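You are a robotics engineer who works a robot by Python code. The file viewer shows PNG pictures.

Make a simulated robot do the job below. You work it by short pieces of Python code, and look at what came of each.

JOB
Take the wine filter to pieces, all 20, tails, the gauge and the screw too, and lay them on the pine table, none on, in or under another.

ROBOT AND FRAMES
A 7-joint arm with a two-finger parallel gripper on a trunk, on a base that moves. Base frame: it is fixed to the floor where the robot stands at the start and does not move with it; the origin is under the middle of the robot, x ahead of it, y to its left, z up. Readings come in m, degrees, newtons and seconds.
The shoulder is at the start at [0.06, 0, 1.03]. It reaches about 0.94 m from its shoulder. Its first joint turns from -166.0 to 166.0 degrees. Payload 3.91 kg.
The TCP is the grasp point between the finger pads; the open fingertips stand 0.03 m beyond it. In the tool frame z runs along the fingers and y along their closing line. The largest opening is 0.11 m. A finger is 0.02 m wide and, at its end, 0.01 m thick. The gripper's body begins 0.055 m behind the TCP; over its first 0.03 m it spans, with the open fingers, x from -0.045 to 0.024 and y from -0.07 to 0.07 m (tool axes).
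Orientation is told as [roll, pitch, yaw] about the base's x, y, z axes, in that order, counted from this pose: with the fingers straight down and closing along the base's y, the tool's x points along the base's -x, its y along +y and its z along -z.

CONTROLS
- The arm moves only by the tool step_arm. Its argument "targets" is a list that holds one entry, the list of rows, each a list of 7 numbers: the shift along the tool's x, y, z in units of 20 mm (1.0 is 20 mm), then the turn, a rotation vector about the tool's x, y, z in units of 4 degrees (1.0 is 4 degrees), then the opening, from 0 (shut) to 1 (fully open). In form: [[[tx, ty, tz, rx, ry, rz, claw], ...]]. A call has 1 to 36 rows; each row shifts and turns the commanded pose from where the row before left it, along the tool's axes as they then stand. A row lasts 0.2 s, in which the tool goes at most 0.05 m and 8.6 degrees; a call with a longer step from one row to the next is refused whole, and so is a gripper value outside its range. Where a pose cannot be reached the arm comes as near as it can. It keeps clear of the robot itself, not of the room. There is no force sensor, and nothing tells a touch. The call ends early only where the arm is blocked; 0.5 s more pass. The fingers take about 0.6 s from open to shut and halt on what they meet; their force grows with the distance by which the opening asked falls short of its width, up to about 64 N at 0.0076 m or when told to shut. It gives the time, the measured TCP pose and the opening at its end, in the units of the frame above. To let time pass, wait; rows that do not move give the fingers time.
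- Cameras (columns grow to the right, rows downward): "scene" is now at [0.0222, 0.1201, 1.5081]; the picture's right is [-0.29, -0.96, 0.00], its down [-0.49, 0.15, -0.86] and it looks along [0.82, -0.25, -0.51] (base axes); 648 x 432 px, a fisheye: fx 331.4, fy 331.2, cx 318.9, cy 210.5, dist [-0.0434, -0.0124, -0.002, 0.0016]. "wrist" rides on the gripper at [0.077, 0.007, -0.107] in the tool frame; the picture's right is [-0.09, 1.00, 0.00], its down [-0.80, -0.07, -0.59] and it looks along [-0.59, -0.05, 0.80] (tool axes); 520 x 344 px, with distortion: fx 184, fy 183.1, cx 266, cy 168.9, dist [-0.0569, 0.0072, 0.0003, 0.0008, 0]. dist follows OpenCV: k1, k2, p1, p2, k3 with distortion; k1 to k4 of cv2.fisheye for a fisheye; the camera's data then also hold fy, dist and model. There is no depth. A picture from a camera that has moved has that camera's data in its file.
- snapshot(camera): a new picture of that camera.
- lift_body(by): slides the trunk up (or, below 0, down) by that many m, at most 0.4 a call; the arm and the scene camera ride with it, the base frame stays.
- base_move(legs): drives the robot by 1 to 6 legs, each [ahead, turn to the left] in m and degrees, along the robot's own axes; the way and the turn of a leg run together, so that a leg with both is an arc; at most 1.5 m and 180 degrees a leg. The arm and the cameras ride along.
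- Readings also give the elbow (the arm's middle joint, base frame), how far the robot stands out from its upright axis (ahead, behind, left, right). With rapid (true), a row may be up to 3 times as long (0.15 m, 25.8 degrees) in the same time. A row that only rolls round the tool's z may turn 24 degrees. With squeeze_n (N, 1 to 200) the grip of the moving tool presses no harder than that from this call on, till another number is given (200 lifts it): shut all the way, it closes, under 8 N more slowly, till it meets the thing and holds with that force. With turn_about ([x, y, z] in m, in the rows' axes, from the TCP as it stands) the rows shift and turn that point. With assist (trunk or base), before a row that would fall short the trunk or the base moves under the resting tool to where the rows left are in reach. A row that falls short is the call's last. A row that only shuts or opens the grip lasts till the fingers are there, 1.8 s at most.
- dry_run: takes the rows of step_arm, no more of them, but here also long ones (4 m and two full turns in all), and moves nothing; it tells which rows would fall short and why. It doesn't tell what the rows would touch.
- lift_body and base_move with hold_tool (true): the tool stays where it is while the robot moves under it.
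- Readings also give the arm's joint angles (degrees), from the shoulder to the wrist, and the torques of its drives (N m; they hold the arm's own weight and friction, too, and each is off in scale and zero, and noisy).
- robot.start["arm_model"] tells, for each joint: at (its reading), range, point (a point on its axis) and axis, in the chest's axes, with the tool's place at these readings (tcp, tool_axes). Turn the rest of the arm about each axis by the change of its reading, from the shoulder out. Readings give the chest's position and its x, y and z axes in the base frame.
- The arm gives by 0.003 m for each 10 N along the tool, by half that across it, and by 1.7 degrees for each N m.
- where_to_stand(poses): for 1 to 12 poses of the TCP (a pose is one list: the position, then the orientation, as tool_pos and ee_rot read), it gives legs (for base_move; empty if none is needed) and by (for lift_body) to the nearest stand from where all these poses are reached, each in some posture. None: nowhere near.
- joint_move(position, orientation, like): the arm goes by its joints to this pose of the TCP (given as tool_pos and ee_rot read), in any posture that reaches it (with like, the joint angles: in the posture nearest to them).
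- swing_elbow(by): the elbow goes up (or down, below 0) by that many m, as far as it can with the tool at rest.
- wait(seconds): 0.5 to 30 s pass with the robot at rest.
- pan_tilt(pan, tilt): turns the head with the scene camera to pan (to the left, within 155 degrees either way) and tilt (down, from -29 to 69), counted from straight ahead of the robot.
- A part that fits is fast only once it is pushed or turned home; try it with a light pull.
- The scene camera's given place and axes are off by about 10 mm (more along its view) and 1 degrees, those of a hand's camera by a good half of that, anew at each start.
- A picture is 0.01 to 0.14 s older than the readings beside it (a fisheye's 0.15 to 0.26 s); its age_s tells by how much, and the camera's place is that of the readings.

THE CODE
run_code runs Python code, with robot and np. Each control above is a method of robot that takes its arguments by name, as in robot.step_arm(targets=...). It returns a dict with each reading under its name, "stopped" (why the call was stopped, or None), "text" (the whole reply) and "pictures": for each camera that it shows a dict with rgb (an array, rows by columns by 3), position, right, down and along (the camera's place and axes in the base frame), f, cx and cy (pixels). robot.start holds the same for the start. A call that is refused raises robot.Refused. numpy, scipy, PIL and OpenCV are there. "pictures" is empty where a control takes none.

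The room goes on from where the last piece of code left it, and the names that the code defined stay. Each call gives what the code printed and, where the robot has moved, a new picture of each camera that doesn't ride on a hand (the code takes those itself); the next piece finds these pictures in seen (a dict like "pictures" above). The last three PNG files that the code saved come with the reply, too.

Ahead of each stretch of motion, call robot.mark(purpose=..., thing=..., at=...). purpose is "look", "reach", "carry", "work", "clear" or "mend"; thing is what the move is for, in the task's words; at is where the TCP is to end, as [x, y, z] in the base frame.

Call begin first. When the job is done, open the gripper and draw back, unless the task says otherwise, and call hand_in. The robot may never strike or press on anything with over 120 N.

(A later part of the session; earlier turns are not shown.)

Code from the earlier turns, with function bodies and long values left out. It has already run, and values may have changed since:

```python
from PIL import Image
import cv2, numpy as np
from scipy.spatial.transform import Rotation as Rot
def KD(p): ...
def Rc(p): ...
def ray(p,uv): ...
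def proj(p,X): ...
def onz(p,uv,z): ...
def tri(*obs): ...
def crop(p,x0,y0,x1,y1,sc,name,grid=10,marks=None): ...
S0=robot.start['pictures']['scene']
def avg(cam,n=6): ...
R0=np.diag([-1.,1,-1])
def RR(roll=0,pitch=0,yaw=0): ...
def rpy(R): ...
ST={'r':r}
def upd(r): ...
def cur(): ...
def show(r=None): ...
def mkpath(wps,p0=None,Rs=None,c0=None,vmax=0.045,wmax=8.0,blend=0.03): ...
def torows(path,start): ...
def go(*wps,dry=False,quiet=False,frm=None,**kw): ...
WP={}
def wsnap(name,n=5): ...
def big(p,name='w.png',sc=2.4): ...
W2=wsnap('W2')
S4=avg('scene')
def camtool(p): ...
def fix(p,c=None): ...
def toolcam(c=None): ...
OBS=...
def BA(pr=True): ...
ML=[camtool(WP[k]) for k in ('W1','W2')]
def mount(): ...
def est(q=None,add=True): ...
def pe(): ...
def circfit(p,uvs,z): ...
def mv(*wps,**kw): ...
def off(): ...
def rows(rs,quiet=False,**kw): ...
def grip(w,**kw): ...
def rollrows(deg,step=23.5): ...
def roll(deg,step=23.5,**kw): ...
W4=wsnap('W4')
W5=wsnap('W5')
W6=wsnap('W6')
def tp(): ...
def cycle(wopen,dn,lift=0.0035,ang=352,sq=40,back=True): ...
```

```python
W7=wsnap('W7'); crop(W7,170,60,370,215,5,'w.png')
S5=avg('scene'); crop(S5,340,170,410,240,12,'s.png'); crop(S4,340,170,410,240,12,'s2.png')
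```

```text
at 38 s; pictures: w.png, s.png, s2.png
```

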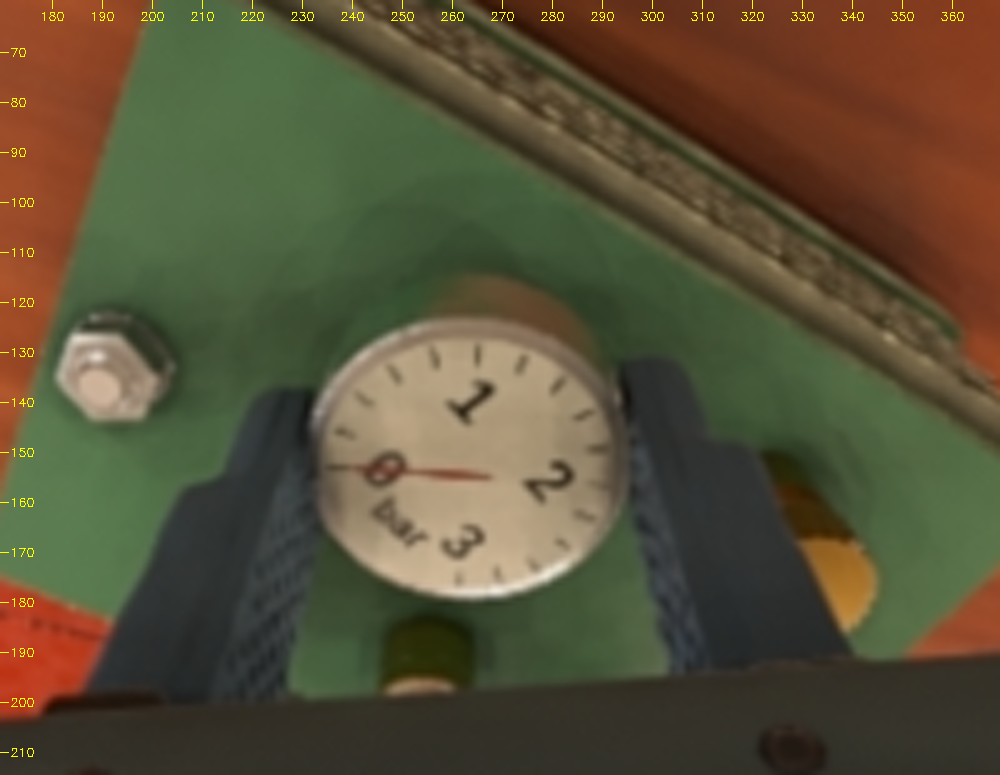

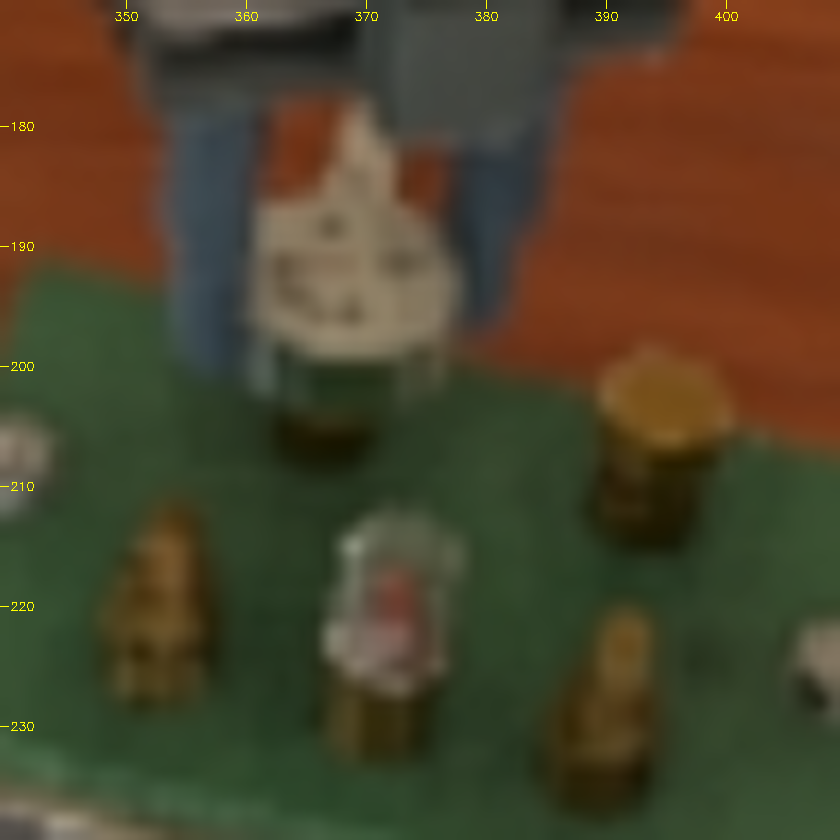

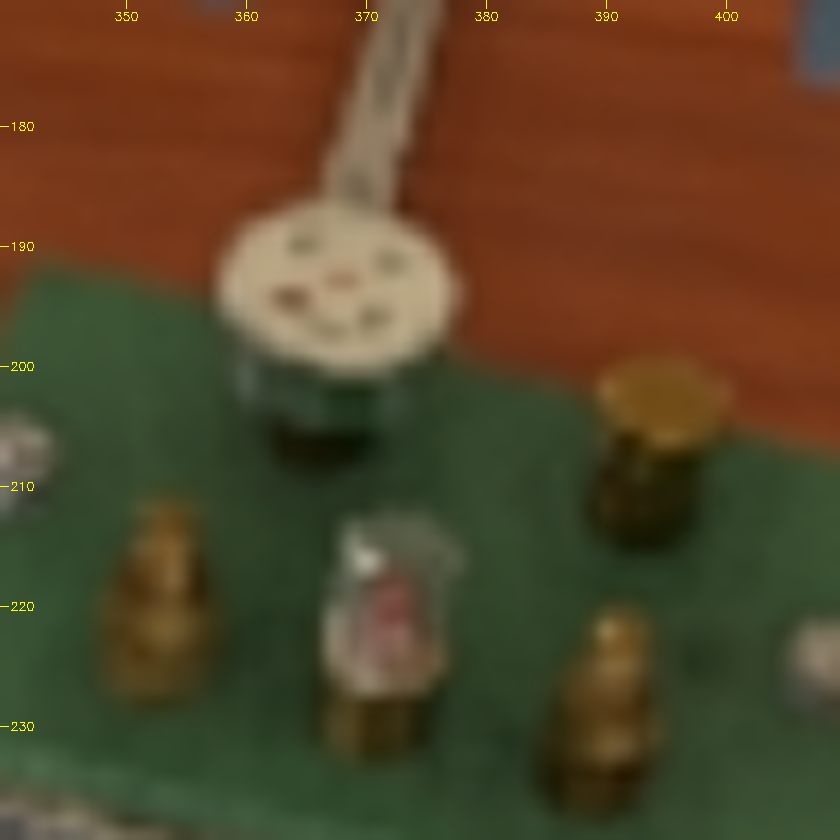

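```python
rows([[0,0,-0.125,0,0,0,0]]); print(ST['cmd'][0])
```

```text
t 38.4 pos [0.6088, 0.3023, 0.9434] rot [-0.1, 0.1, -142.4] op 0.0484 q [-4.7, 52.8, 45.6, 71.4, -37.0, 70.3, -167.0] tau [3.0, -33.19, 6.32, -10.62, -0.93, -0.38, -0.35] stop None
[0.6086 0.3026 0.9495]
at 38 s; pictures: scene
```

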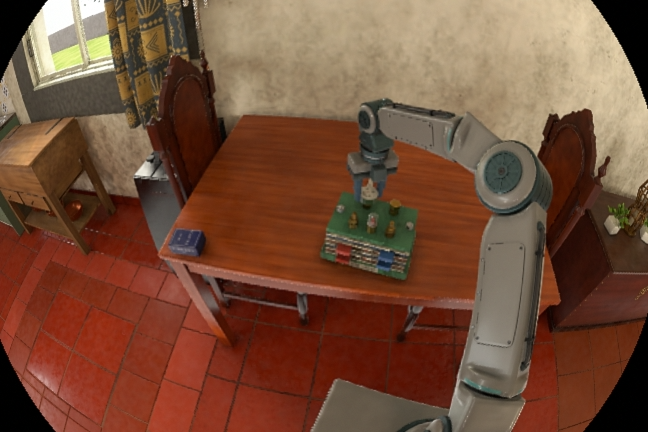

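```python
cycle(0.060,0.006,lift=0.0045)
```

```text
gripped z 0.9434 op 0.0486 -> z 0.9447 cmd 0.9480 rise 1.3 mm op 0.0486 [0.6097 0.3021 0.9447] [-0.3, 0.0, -142.9] [1.33, -29.87, 6.33, -9.78, -0.54, -0.34, -0.33] -166.8 None
at 47 s; pictures: scene
```

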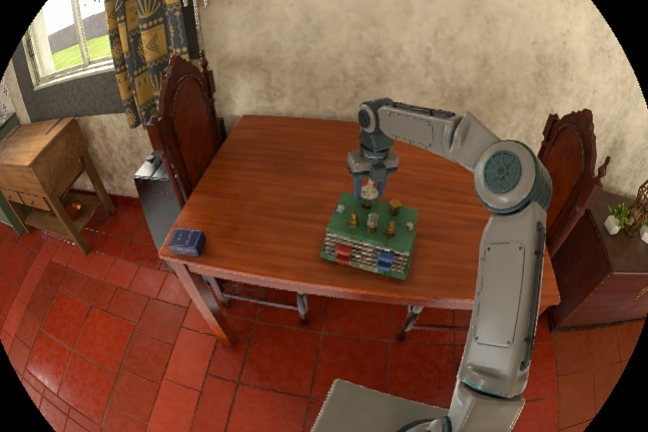

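```python
def wfix(q):
    """camera pose from the tool reading and the fitted mounting"""
    t,R=q['tool']; mp,mR=mount(); u=dict(q); u['position']=t+R@mp; u['right'],u['down'],u['along']=(R@mR).T; return u
def edges(p,cen,r0,r1,angs,ch=None):
    from scipy.ndimage import map_coordinates,gaussian_filter1d
    g=p['rgb'].astype(float).mean(2) if ch is None else ch; out=[]
    for a in np.radians(angs):
        rr=np.arange(r0,r1,0.1); u=cen[0]+rr*np.cos(a); v=cen[1]+rr*np.sin(a)
        pr=map_coordinates(g,[v,u],order=3); d=-gaussian_filter1d(pr,5,order=1); i=d.argmax(); out.append((u[i],v[i]))
    return np.array(out)
W8=wsnap('W8')
tc=toolcam()
for q in (W4,W5,W6,W7,W8):
    e=edges(q,(263.5,151),22,38,np.arange(20,161,10)); e2=edges(q,(263.5,151),22,38,np.arange(215,326,10))
    print(e[7],e2[5],circfit(tc,np.r_[e,e2],0.015), q['tool'][0])
crop(W8,170,60,370,215,5,'w.png')
```

```text
[263.5 178.7] [261.356  126.4936] (array([0.0012, 0.0009]), np.float64(0.0242905124547914)) [0.6085 0.3029 0.9409]
[263.5 178.7] [260.9812 122.21  ] (array([ 0.0007, -0.0003]), np.float64(0.024063640699274667)) [0.6086 0.3028 0.941 ]
[263.5 178.7] [260.9986 122.4092] (array([0.0013, 0.0006]), np.float64(0.024522487189415628)) [0.6091 0.3021 0.9422]
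[263.5 179.1] [261.0596 123.1065] (array([ 0.0003, -0.0001]), np.float64(0.02416532122963407)) [0.6088 0.3024 0.9434]
[263.5 179. ] [261.0684 123.2062] (array([ 0.0003, -0.0004]), np.float64(0.02404282757908163)) [0.6097 0.3021 0.9447]
at 47 s; pictures: w.png
```

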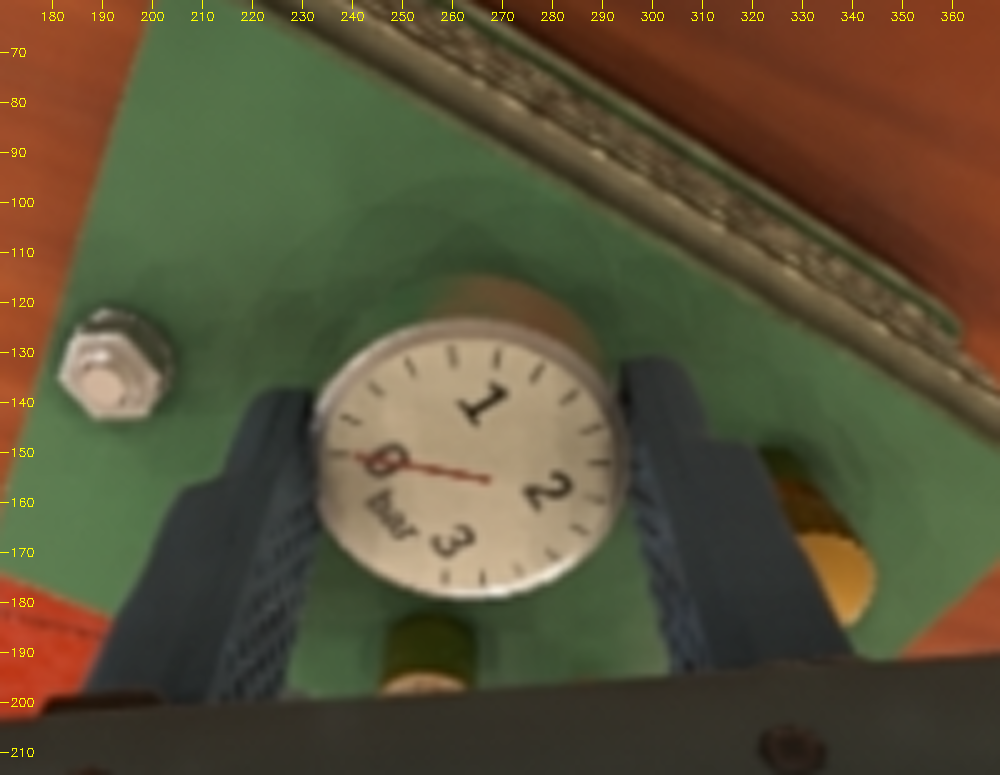

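```python
def lag(): return ST['cmd'][0][2]-tp()[2]
def unscrew(wopen,nmax,lift=0.0045,sq=40,ang=352,thr=0.0013):
    for i in range(nmax):
        cycle(wopen,lag(),lift=lift,sq=sq,ang=ang)
        if lag()<thr or ST['r']['stopped']: print('free?'); return True
    return False
unscrew(0.060,3)
```

```text
gripped z 0.9452 op 0.0489 -> z 0.9493 cmd 0.9492 rise 4.1 mm op 0.0488 [0.6096 0.3015 0.9493] [0.0, -0.1, -142.9] [0.21, -24.75, 5.02, -6.5, 0.0, -0.08, -0.24] -167.0 None
free?
at 55 s; pictures: scene
```

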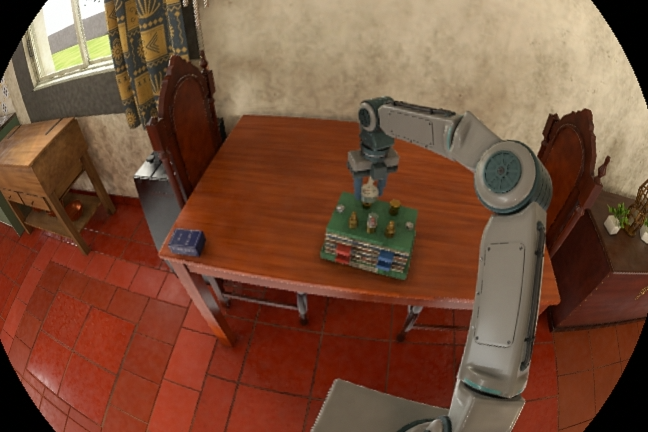

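```python
robot.mark(purpose='carry',thing='gauge',at=[0.6096,0.302,0.995])
p,R=ST['cmd']
mv(dict(p=p+[0,0,0.012],v=0.008),dict(p=p+[0,0,0.046],v=0.02))
S6=avg('scene'); crop(S6,335,150,415,240,11,'s.png')
W9=wsnap('W9'); big(W9)
```

```text
t 55.7 pos [0.6088, 0.3029, 0.9958] rot [0.1, -0.2, -143.0] op 0.0488 q [-5.2, 50.1, 46.5, 67.2, -34.9, 76.4, -168.3] tau [-0.27, -24.39, 5.14, -6.66, 0.06, -0.08, -0.3] stop None
at 56 s; pictures: scene, s.png, w.png
```

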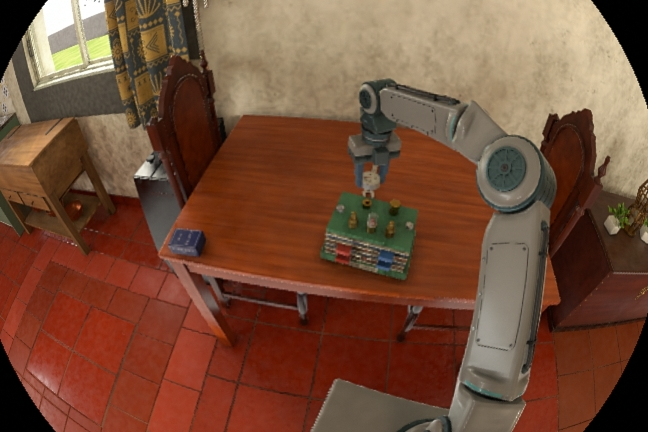

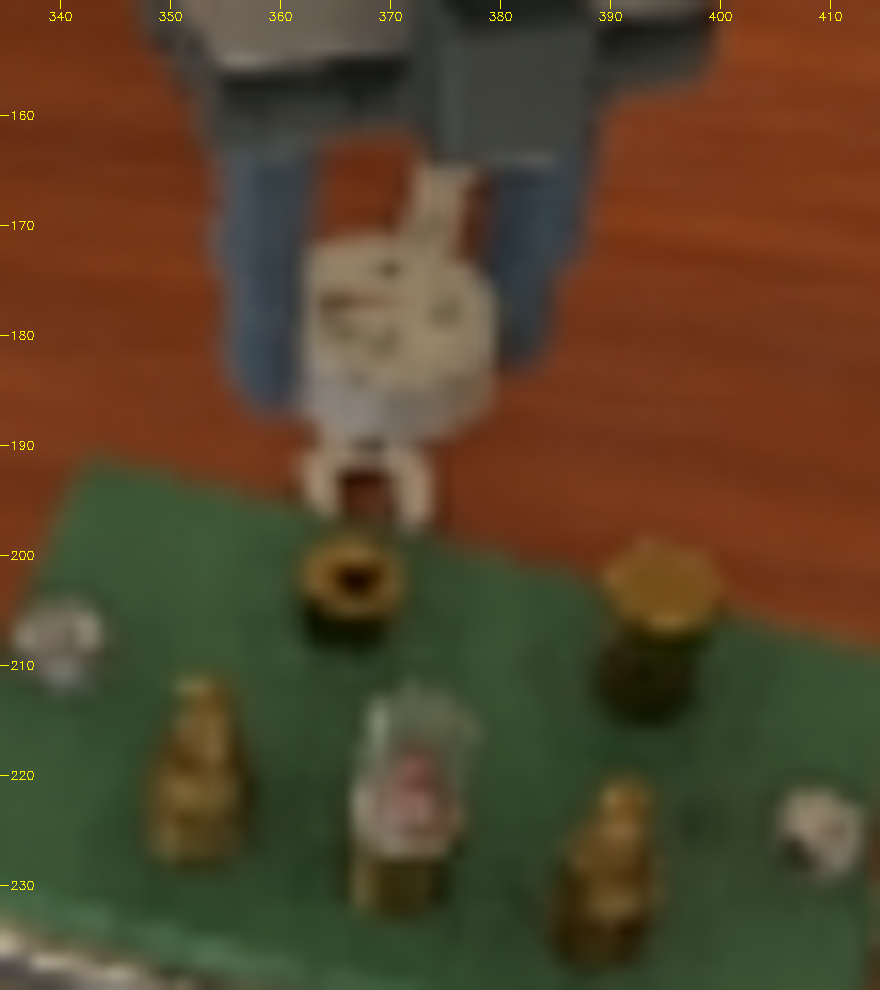

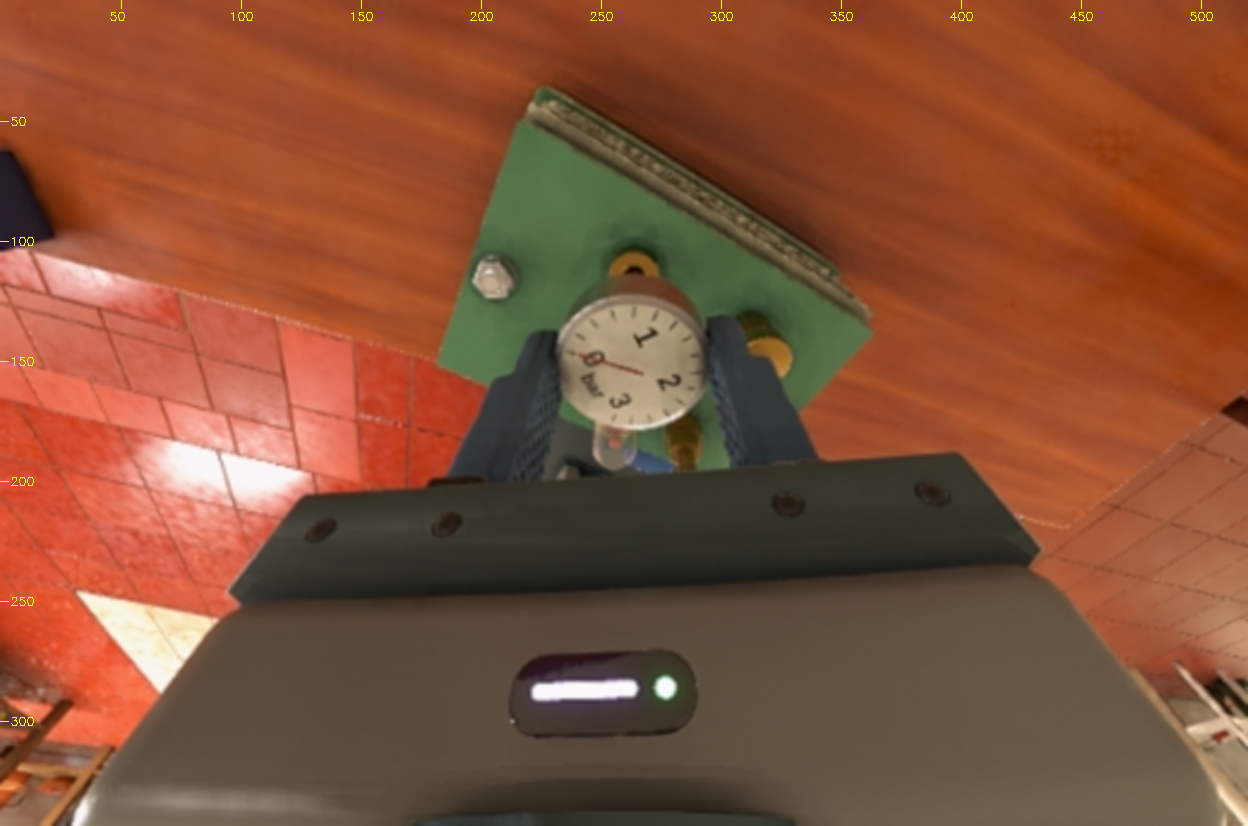

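```python
crop(W2,262,145,302,200,14,'w.png'); crop(W9,170,25,370,205,6,'w2.png'); crop(W6,150,30,420,215,4.5,'w3.png')
```

```text
at 56 s; pictures: w.png, w2.png, w3.png
```

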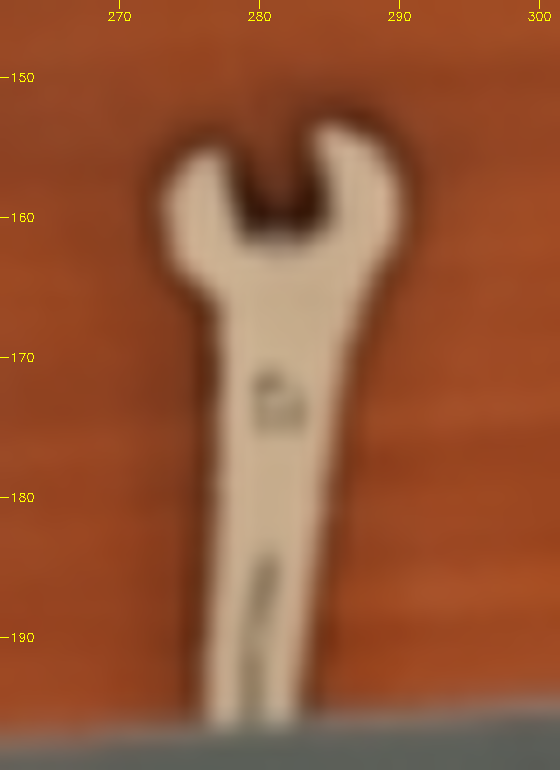

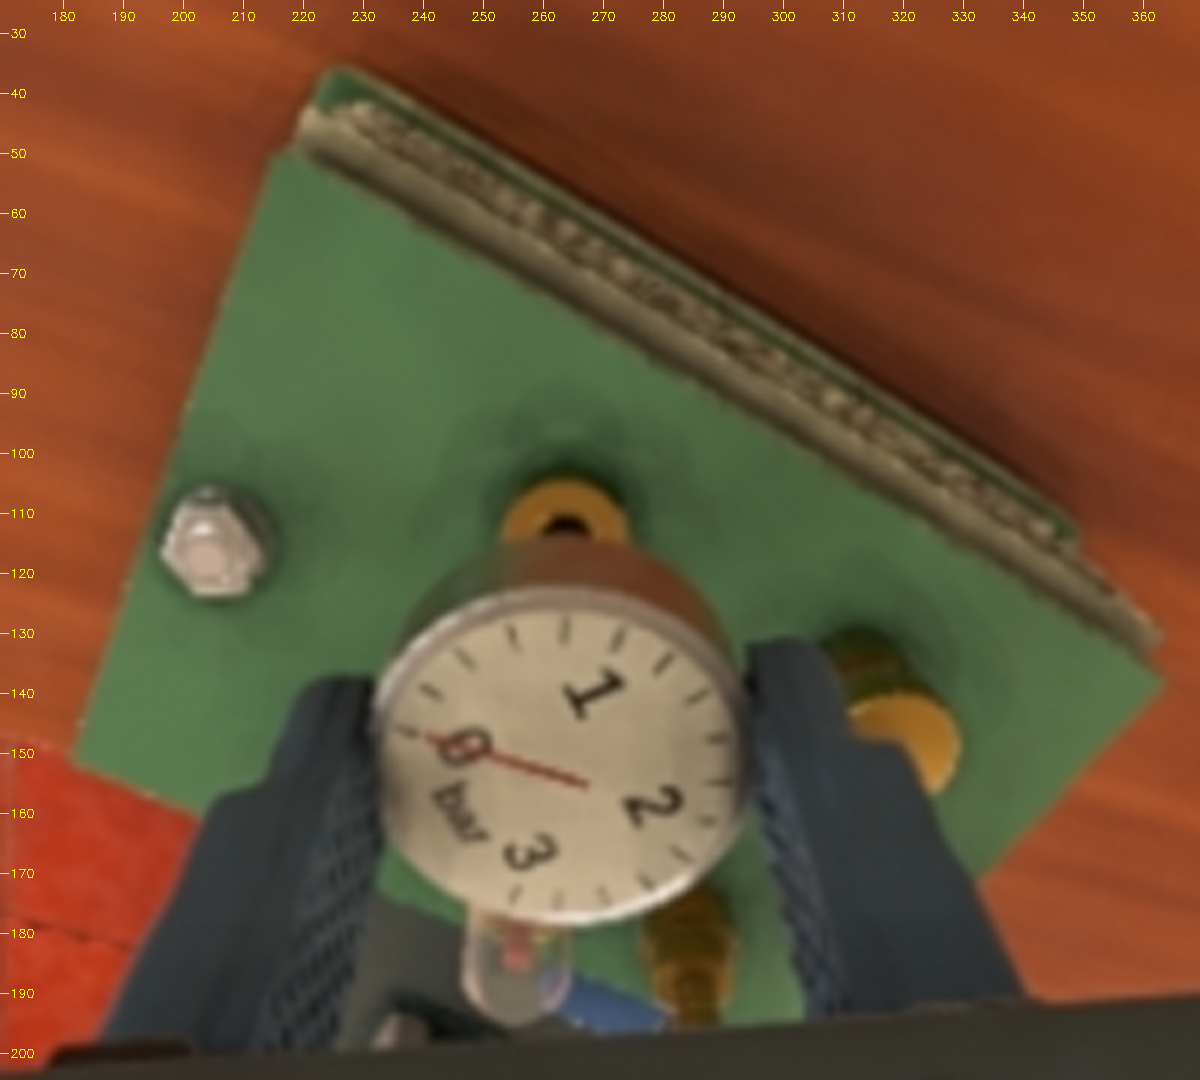

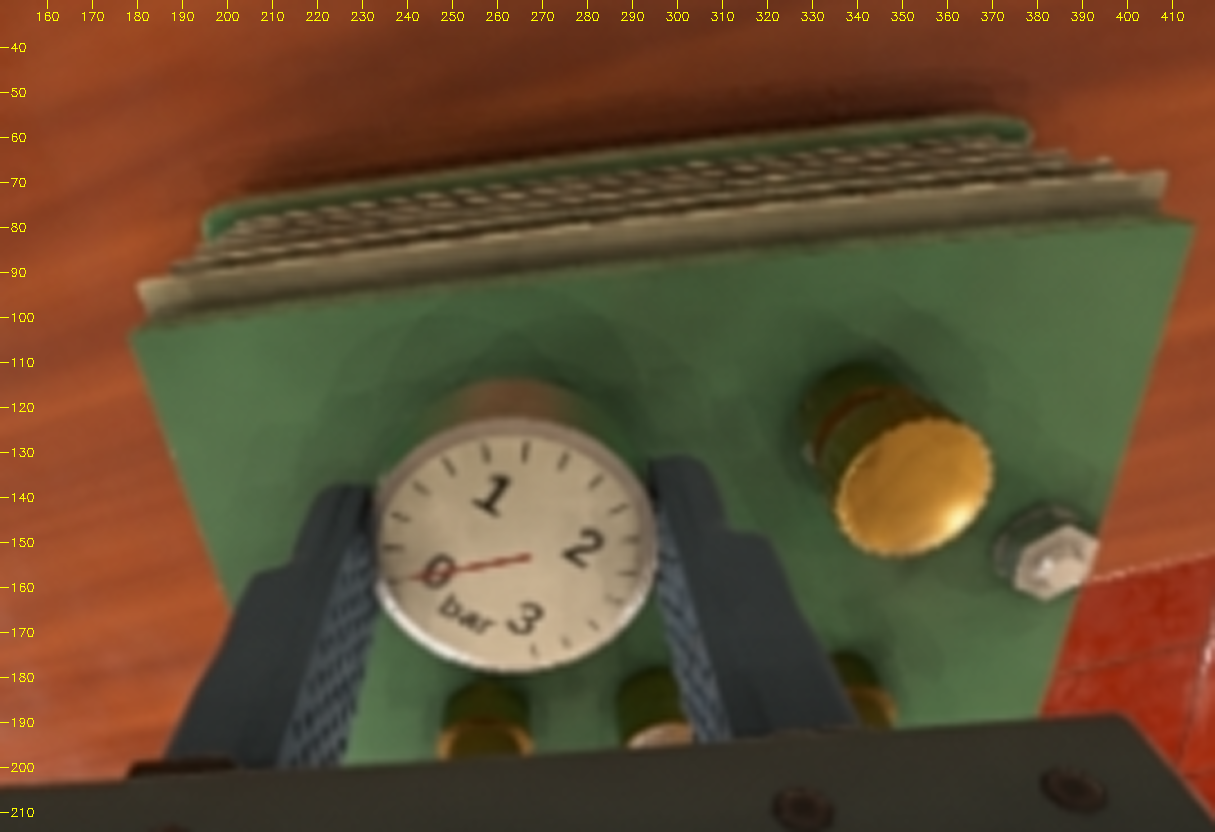

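```python
for k in list(WP):
    if 'tool' in WP[k]:
        if k not in ('W0','W1','W2','W3'): ML.append(camtool(WP[k]))
MOUNT=mount()
def mount(): return MOUNT
for k in list(WP):
    if 'tool' in WP[k]: WP[k]=wfix(WP[k])
def wsnap(name,n=5):
    q=avg('wrist',n); q['tool']=cur(); q['op']=ST['r']['opening']; q=wfix(q); WP[name]=q; return fix(q)
OBS['hFL'].update(W9=(215.3,50.3),W6=(178.5,103)); OBS['hFR'].update(W9=(363.8,138.5),W6=(415,79.5)); OBS['hNL']['W9']=(181.5,152)
OBS['rodL'].update(W9=(203.5,117.7),W4=(187.5,133.7),W5=(190.3,93),W8=(189.3,136.3))
OBS['screw']['W6']=(352.5,138); OBS['rodR']['W6']=(387.2,157); OBS['glass']['W9']=(255.3,188.7); OBS['tailL']['W5']=(175.3,171.5)
OBS['span']={'W2':(281.5,161.5),'S4':(367.3,191.7)}
OBS['tNR']['W9']=(445,219.3)
PT=BA()
for z in (0.75,0.755,0.76,0.765,0.77):
    E1=onz(fix(WP['W1']),[(20,101),(130,79),(250,58.5),(370,44),(500,34.5)],z); E2=onz(fix(WP['W9']),[(40,107.5),(100,124),(170,147)],z)
    c,s_=np.cos(np.radians(12.3)),np.sin(np.radians(12.3)); print(z,E1[:,:2]@[c,s_],E2[:,:2]@[c,s_])
```

```text
rodR [0.5794 0.1808 0.8928] [-0.2 -0.3 -0.5  0.4  0.7 -0.9 -1.1 -0.2]
rodL [0.569  0.3603 0.8919] [ 0.3 -1.3  1.1  0.5  0.1 -0.2  0.7  0.2  1.1 -0.1 -0.  -1.3  0.  -0.3  0.   0.7]
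tailR [0.5375 0.2231 0.9236] [ 0.1 -0.  -0.1 -0.1  0.2  0.3  0.1  0.1]
tailL [0.5327 0.3145 0.9228] [-0.4  0.   0.3  0.2 -0.1  0.  -0.1  0.3 -0.1 -0.1]
hNL [0.5004 0.3713 0.8803] [ 0.2 -0.   0.1 -0.3  0.1 -0.3 -0.   0.5  0.3 -0.7]
hNR [0.5028 0.1654 0.8882] [-0.2  0.2  0.5  0.3 -0.2  1.3]
hFR [0.6493 0.1708 0.8808] [ 0.6 -0.5 -0.2  0.1  0.2  0.2  0.9 -0.6  0.1  0.3]
hFL [0.6381 0.3788 0.8781] [-0.6  0.3 -0.6  0.5 -0.1 -0.1 -0.5  0.4  0.9 -1.  -0.2  0.5]
gauge [0.6088 0.3027 0.9223] [ 0.   0.4 -0.2  0.8 -0.   0.2]
screw [0.6127 0.2304 0.9139] [-0.1  0.1  0.3  0.1 -0.2  0.1]
glass [0.5357 0.2692 0.9312] [ 0.3  0.2  0.3 -1.2 -0.  -0.4  0.   1.5  0.9 -0.1]
tNL [0.3039 0.8091 0.7716] [-0.2 -0.2 -0.1 -0.3]
tNR [ 0.5847 -0.3683  0.7518] [-0.5  0.1  0.2 -1.2 -1.  -0.4]
bNRb [0.5091 0.1476 0.7556] [-0.1  0.2 -0.3  0.3]
bNLb [0.4914 0.3818 0.763 ] [-0.1 -0.2 -0.  -0.4]
span [0.7763 0.3337 0.7759] [0.4 0.  0.6 0.2]
fing [-0.7 -0.3 -0.2  1.1  0.1 -0.3 -0.1  0.7  0.7 -0.7  0.1 -0.8 -2.   0.3 -0.5 -1.1]
{'radial': array([ 0.0028,  0.0033,  0.0048,  0.0127, -0.0029,  0.0022]), 'fisheye': array([-0.0062,  0.0001, -0.0019, -0.0156, -0.0008, -0.0018])}
0.75 [0.4898 0.4834 0.4774 0.4731 0.4717] [0.4824 0.4836 0.4753]
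0.755 [0.4879 0.4816 0.4757 0.4715 0.4701] [0.486  0.4871 0.4789]
0.76 [0.486  0.4798 0.474  0.4699 0.4685] [0.4895 0.4906 0.4825]
0.765 [0.4841 0.478  0.4723 0.4682 0.4668] [0.493  0.4941 0.4862]
0.77 [0.4822 0.4762 0.4706 0.4666 0.4652] [0.4965 0.4976 0.4898]
at 56 s; pictures: none, as the robot has not moved
```

```python
def topview(p,x0,x1,y0,y1,z,res,name=None,grid=0.1,marks=None,polys=None):
    xs=np.arange(x1,x0,-res); ys=np.arange(y1,y0,-res)
    X,Y=np.meshgrid(xs,ys,indexing='ij'); P=np.stack([X,Y,np.full_like(X,z)],-1).reshape(-1,3)
    uv=proj(p,P).reshape(len(xs),len(ys),2).astype(np.float32)
    Pc=(P-np.array(p['position']))@Rc(p); bad=(Pc[:,2]<0.45*np.linalg.norm(Pc,axis=1)*(1 if p['model']=='radial' else 0.3)).reshape(len(xs),len(ys)); uv[bad]=-10
    im=cv2.remap(np.ascontiguousarray(p['rgb']),uv[...,0],uv[...,1],cv2.INTER_CUBIC)
    px=lambda x,y:(int(round((y1-y)/res)),int(round((x1-x)/res)))
    if grid:
        for x in np.arange(np.ceil(x0/grid),x1/grid)*grid:
            v=px(x,0)[1]; cv2.line(im,(0,v),(12,v),(255,255,0),1); cv2.putText(im,'%.2f'%x,(14,v+4),0,.4,(255,255,0),1)
            for y in np.arange(np.ceil(y0/grid),y1/grid)*grid: cv2.circle(im,px(x,y),1,(255,255,0),-1)
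        for y in np.arange(np.ceil(y0/grid),y1/grid)*grid:
            u=px(0,y)[0]; cv2.line(im,(u,0),(u,12),(255,255,0),1); cv2.putText(im,'%.2f'%y,(u-14,24),0,.4,(255,255,0),1)
    if marks is not None:
        for m in marks: cv2.circle(im,px(m[0],m[1]),3,(0,255,255),-1)
    if polys is not None:
        for Q in polys: cv2.polylines(im,[np.array([px(*q[:2]) for q in Q],np.int32)],True,(0,255,255),1)
    if name: Image.fromarray(im).save(name)
    return im
im=topview(fix(S6),0.2,1.45,-0.5,1.1,0.76,0.0014,'t.png')
im=topview(fix(WP['W1']),0.2,1.0,-0.5,1.1,0.76,0.0014,'t2.png')
```

```text
at 56 s; pictures: t.png, t2.png
```

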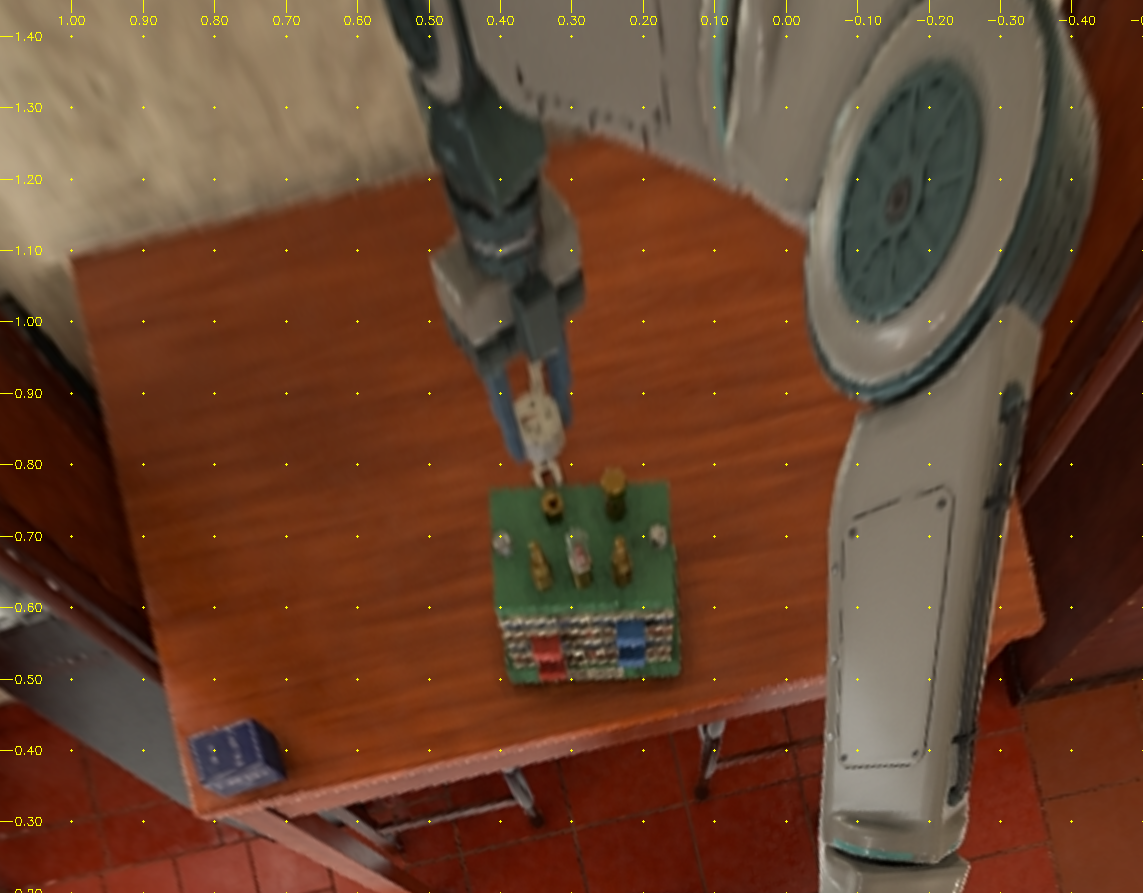

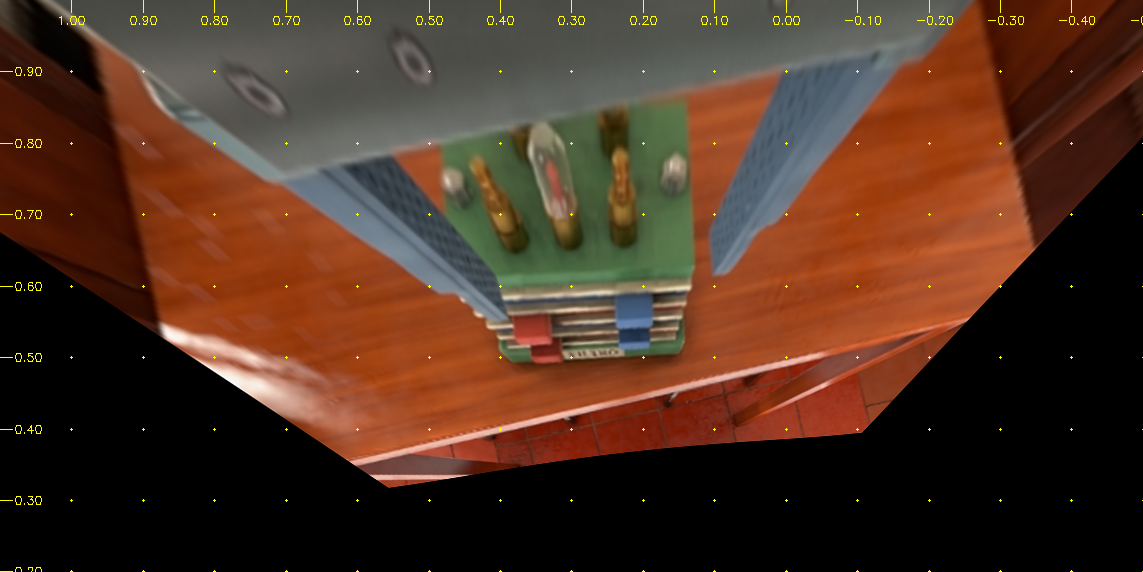

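```python
TO=np.array([0.4425,0.23]); TA=12.55; TU=np.array([np.cos(np.radians(TA)),np.sin(np.radians(TA))]); TV=np.array([-TU[1],TU[0]])
def T(u,v,z=0.76): return np.r_[TO+u*TU+v*TV,z]
def UV(p): d=np.array(p)[:2]-TO; return np.array([d@TU,d@TV])
for z in (0.7,0.75,0.8,0.85,0.9): print(z,onz(fix(S4),[(337,380),(440,408)],z)[:,:2].ravel(),onz(fix(WP['W0']),[(88,19),(150,8)],z)[:,:2].ravel(),onz(fix(S0),[(418,388)],z)[:2])
print(T(0.44,-0.085))
print(robot.where_to_stand(poses=[[*T(0.44,-0.085,0.81),0,0,20],[0.87,0.345,0.79,0,0,5],[0.579,0.181,0.91,0,0,0]])['text'])
```

```text
0.7 [ 0.2074  0.2249  0.2087 -0.0409] [ 0.1551 -0.1971  0.1567 -0.0239] [ 0.3277 -0.2479]
0.75 [ 0.1945  0.2226  0.1957 -0.0262] [ 0.164  -0.1578  0.1655  0.0005] [ 0.3088 -0.2248]
0.8 [ 0.1816  0.2204  0.1828 -0.0115] [ 0.173  -0.1186  0.1742  0.0248] [ 0.29   -0.2016]
0.85 [0.1688 0.2182 0.1698 0.0032] [ 0.1819 -0.0793  0.183   0.0491] [ 0.2711 -0.1785]
0.9 [0.1559 0.2159 0.1568 0.0179] [ 0.1908 -0.04    0.1918  0.0734] [ 0.2522 -0.1554]
[0.8905 0.2426 0.76  ]
legs: [[0.0, 45.0], [0.3182, 0.0], [0.0, -45.0]]
by: 0.0
at 56 s; pictures: scene
```

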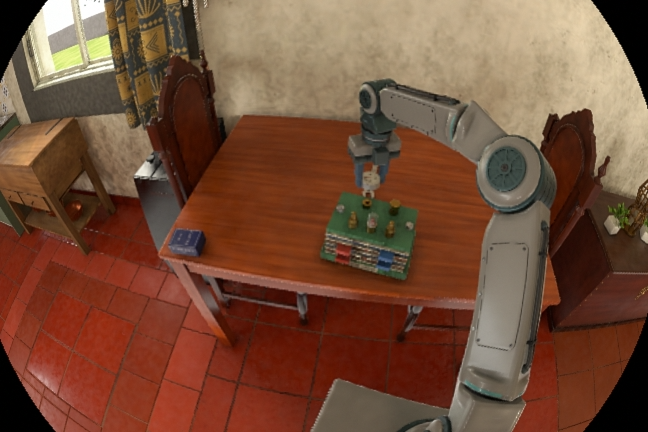

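```python
robot.mark(purpose='carry',thing='gauge',at=list(T(0.43,-0.085,0.812)))
r=upd(robot.base_move(legs=[[0,44],[0.215,0],[0,-31.5]],hold_tool=True)); print(r['text'])
print(UV(r['robot x, y, heading']))
```

```text
clock: 71.7
tool_pos: [0.6081, 0.3036, 0.9941]
ee_rot: [0.2, -0.1, -142.7]
opening: 0.0488
joint angles: [50.2, 30.6, 72.8, 115.8, -34.5, 59.5, -165.3]
joint torques: [0.16, -12.81, 4.82, -5.84, -0.01, -0.12, -0.32]
elbow: [0.3943, 0.0685, 1.348]
trunk travel left (down, up): [-0.475, 0.135]
robot x, y, heading: [0.1572, 0.1474, 12.5]
stands out: [0.576, 0.259, 0.271, 0.258]
chest position: [0.154, 0.1495, 1.0291]
chest axes: [[0.9761, 0.2174, -0.0001], [-0.2174, 0.9761, -0.0002], [0.0001, 0.0002, 1.0]]
head pan, tilt: [22.0, 45.0]
[-0.2964 -0.0186]
at 72 s; pictures: scene
```

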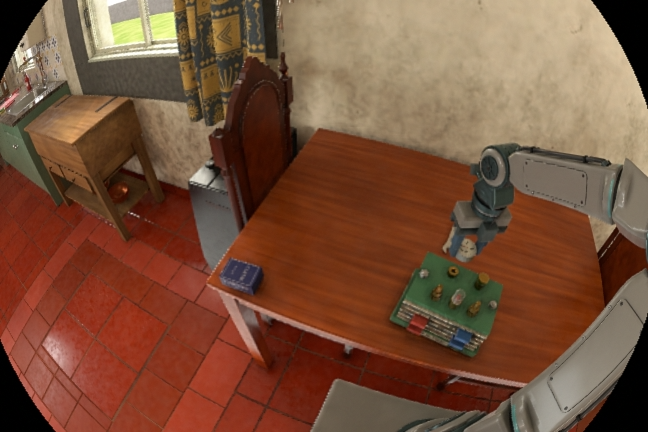

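```python
def RE(e): # yaw, pitch (negative: fingers forward), spin about the tool's z
    return Rot.from_euler('ZY',[e[0],e[1]],degrees=True).as_matrix()@R0@Rot.from_euler('z',e[2],degrees=True).as_matrix()
def plan(wps,start=None):
    p,e,c=start or (ST['cmd'][0],ST['e'],ST['claw']); p=np.array(p,float); e=np.array(e,float); path=[]
    for w in wps:
        p2=np.array(w.get('p',p),float)+np.array(w.get('d',[0,0,0])); e2=np.array(w.get('e',e),float)
        if 'yaw' in w: e2=e2.copy(); e2[0]=w['yaw']
        c2=w['c']/0.11 if 'c' in w else c
        S=[RE(e+(e2-e)*t) for t in np.linspace(0,1,21)]
        ang=max(Rot.from_matrix(a.T@b).magnitude() for a,b in zip(S,S[1:]))*20*180/np.pi
        n=int(max(1,w.get('n',1),np.ceil(np.linalg.norm(p2-p)/w.get('v',0.045)-1e-6),np.ceil(ang/w.get('w',8.4)-1e-6)))
        for i in range(1,n+1):
            t=i/n; path.append((p+(p2-p)*t,RE(e+(e2-e)*t),c2 if w.get('cnow') else c+(c2-c)*t))
        p,e,c=p2,e2,c2
    return path,e
def mv(*wps,dry=False,quiet=False,**kw):
    path,e=plan(wps); rs=torows(path,ST['cmd'])
    if dry:
        if len(rs)>36:
            k=int(np.ceil(len(rs)/36)); path=path[::-1][::k][::-1]; rs=torows(path,ST['cmd'])
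        r=robot.dry_run(targets=[rs]); print(len(rs),r['text']); return r
    m=int(np.ceil(len(rs)/36)); 
    for ch in np.array_split(np.array(rs),m):
        r=rows(ch,quiet=True,**kw)
        if r['stopped']: print('STOPPED'); return r
    ST['e']=e
    if not quiet: show(r); print('   cmd',ST['cmd'][0],'err mm',((tp()-ST['cmd'][0])*1e3).round(1))
    return r
def resync(e):
    ST['cmd']=cur(); ST['e']=np.array(e,float)
resync([217.3,0,0])
wps=[dict(p=T(0.33,-0.05,0.985),yaw=140),dict(p=T(0.42,-0.085,0.90),yaw=60),dict(p=T(0.42,-0.085,0.835),yaw=15)]
mv(*wps,dry=True)
```

```text
26 every row is in reach
at 72 s; pictures: scene
```

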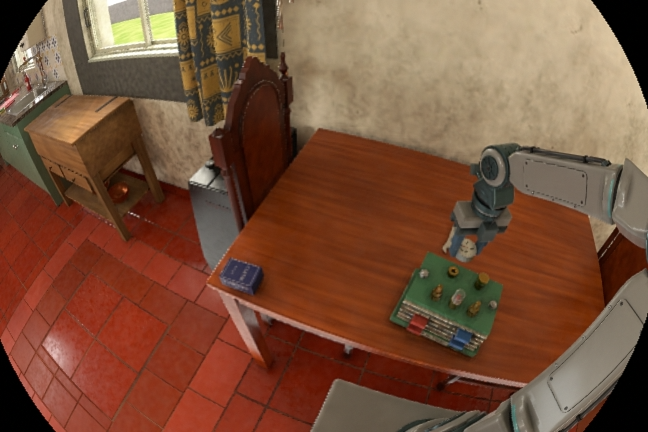

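```python
mv(*wps)
r=upd(robot.pan_tilt(pan=-6,tilt=47))
A=wsnap('W10'); big(A)
S7=avg('scene'); WP['S7']=S7
```

```text
t 77.4 pos [0.8709, 0.237, 0.8349] rot [0.0, 0.0, 15.2] op 0.0488 q [12.1, 59.4, 12.2, 63.0, -12.3, 58.7, -1.9] tau [-0.19, -28.26, 1.78, -7.33, 0.11, -0.04, -0.29] stop None
   cmd [0.8709 0.2383 0.835 ] err mm [-0.  -1.3 -0.1]
at 79 s; pictures: scene, w.png
```

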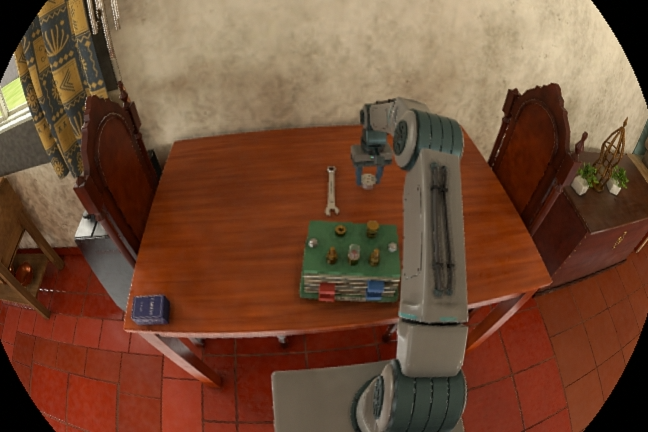

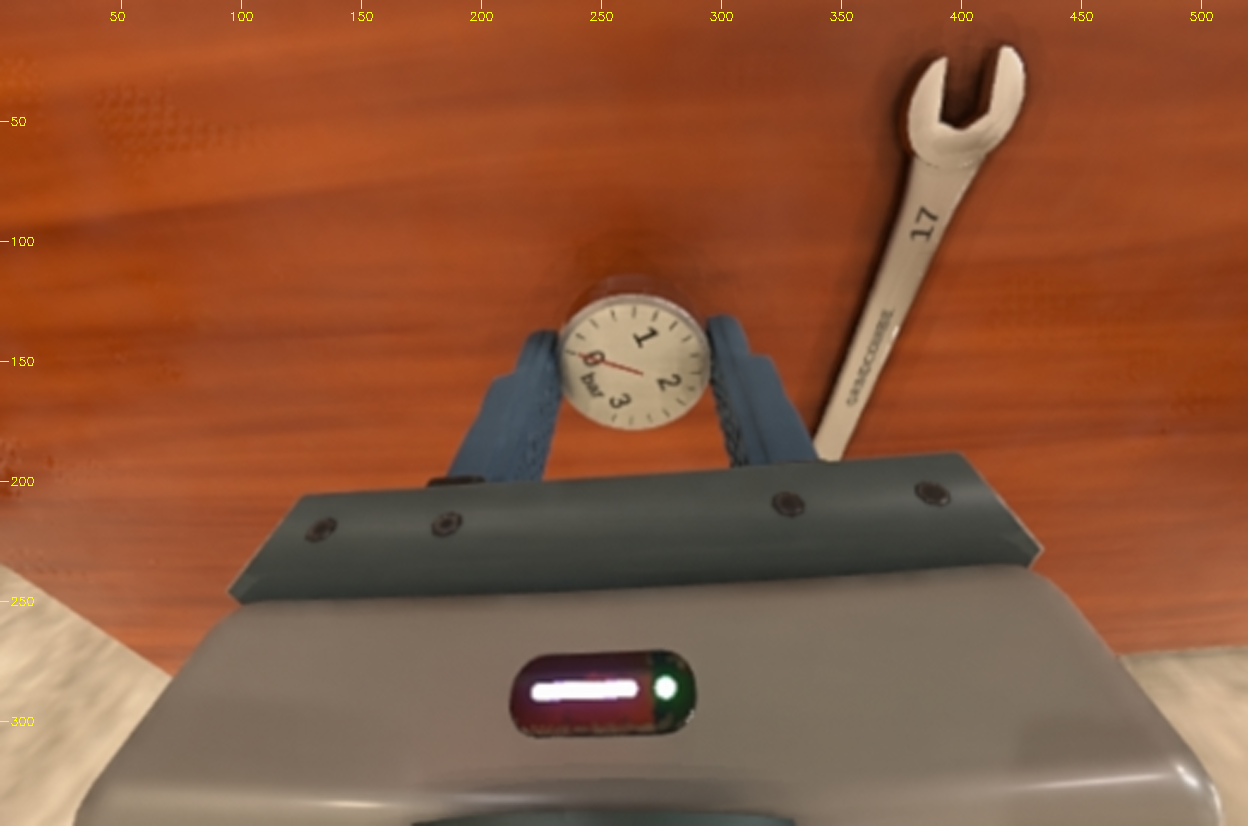

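```python
B=fix(WP['W2'])
print(tri((A,(400.3,53.5)),(B,(281.5,161.7))), tri((A,(384.5,93)),(B,(281.3,173.3))), tri((A,(393.5,23.5)),(B,(277.3,155))),tri((A,(417,19)),(B,(284.2,153.3))))
crop(S7,315,150,400,225,11,'s.png')
```

```text
(array([0.7857, 0.3363, 0.764 ]), [0.0016, 0.0016]) (array([0.8185, 0.3404, 0.765 ]), [0.0002, 0.0002]) (array([0.7684, 0.3224, 0.7617]), [0.0, 0.0]) (array([0.7616, 0.3381, 0.7628]), [0.0006, 0.0006])
at 79 s; pictures: s.png
```

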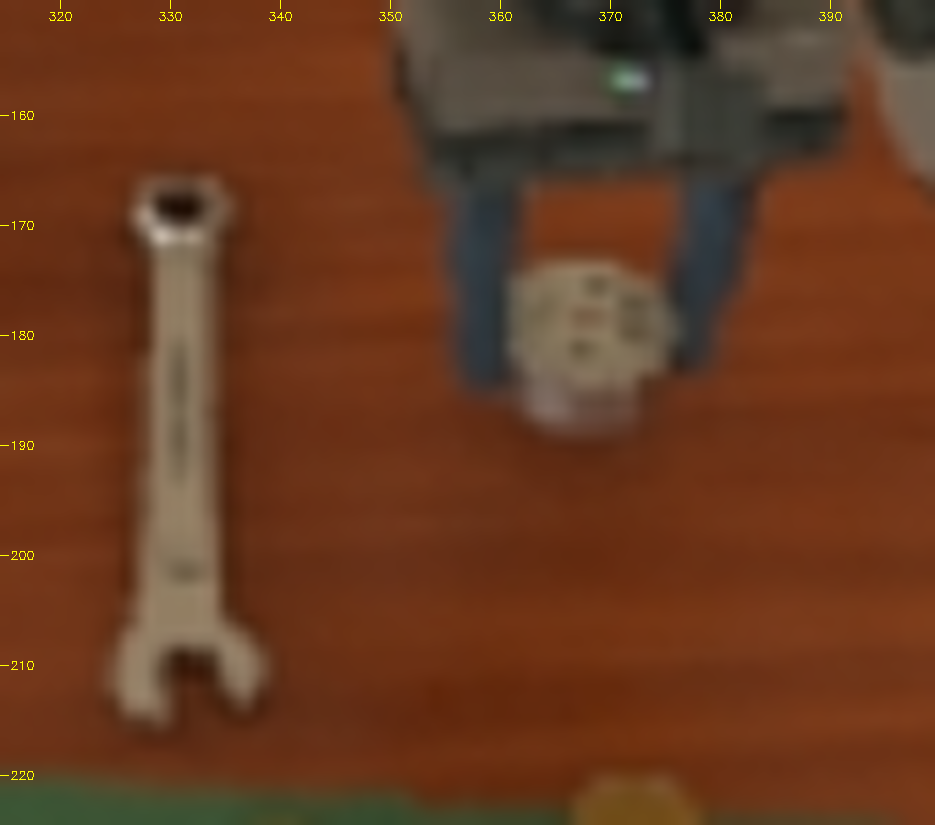

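```python
def touch(zfast,zmin,step=0.003,thr=0.0013,v=0.02):
    p=ST['cmd'][0].copy()
    if zfast<p[2]:
        p[2]=zfast; mv(dict(p=p,v=v),quiet=True); print('z %.4f lag %.1f'%(tp()[2],-lag()*1e3),ST['r']['joint torques'])
    while ST['cmd'][0][2]>zmin and -lag()<thr:
        mv(dict(d=[0,0,-step]),quiet=True); print('z %.4f lag %.1f'%(tp()[2],-lag()*1e3),ST['r']['joint torques'])
    return -lag()>=thr
touch(0.813,0.795)
```

```text
z 0.8157 lag 2.7 [-0.17, -25.84, 1.48, -5.96, -0.02, -0.29, -0.23]
at 79 s; pictures: scene
```

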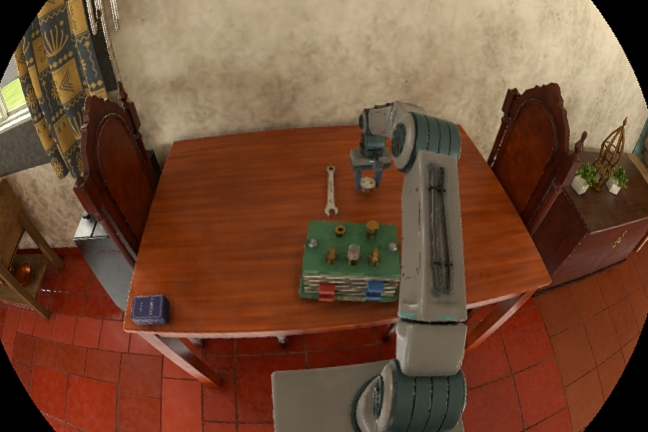

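```python
mv(dict(d=[0,0,-0.0015]))
A=wsnap('W11'); crop(A,190,70,340,200,6,'w.png')
```

```text
t 79.7 pos [0.8709, 0.2367, 0.8156] rot [-0.1, -0.1, 15.3] op 0.0488 q [12.0, 61.2, 11.8, 62.9, -12.4, 57.0, -2.0] tau [-0.2, -22.92, 1.32, -5.38, 0.03, -0.45, -0.29] stop None
   cmd [0.8709 0.2383 0.8115] err mm [-0.  -1.6  4.1]
at 80 s; pictures: scene, w.png
```

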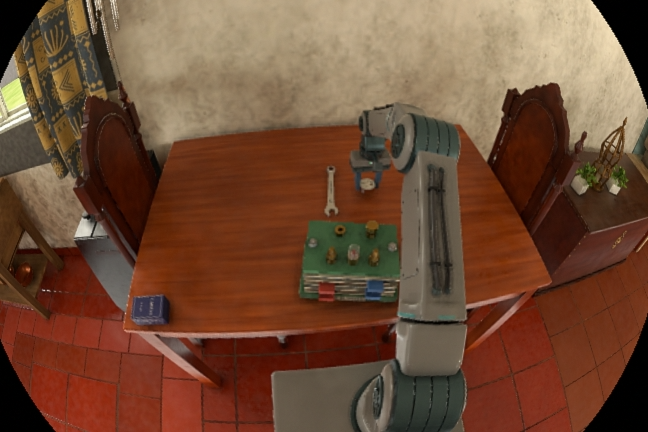

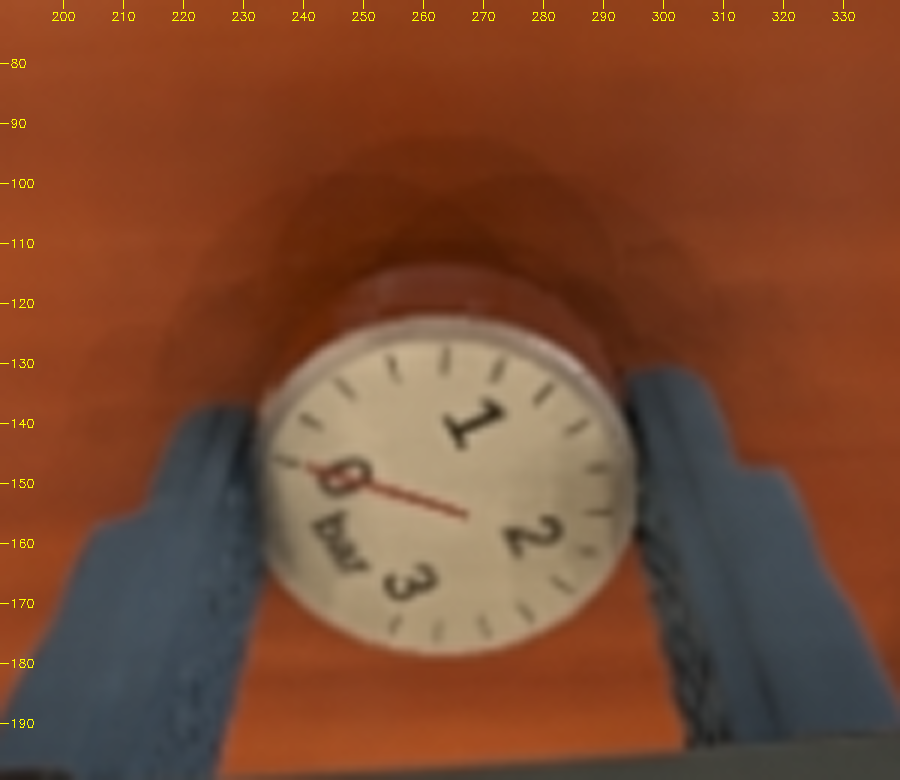

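```python
robot.mark(purpose='clear',thing='gauge',at=list(T(0.42,-0.085,0.87)))
mv(dict(d=[0,-0.0006,0.0037],n=2),dict(c=0.054,n=2),dict(c=0.066,n=2))
A=wsnap('W12'); crop(A,190,70,340,200,6,'w.png')
```

```text
t 82.0 pos [0.8718, 0.2366, 0.816] rot [-0.2, 0.1, 14.7] op 0.0668 q [12.0, 61.1, 11.7, 63.0, -12.3, 57.1, -1.7] tau [0.57, -27.29, 1.8, -6.98, 0.09, -0.1, -0.33] stop None
   cmd [0.8709 0.2377 0.8152] err mm [ 0.9 -1.1  0.8]
at 82 s; pictures: scene, w.png
```

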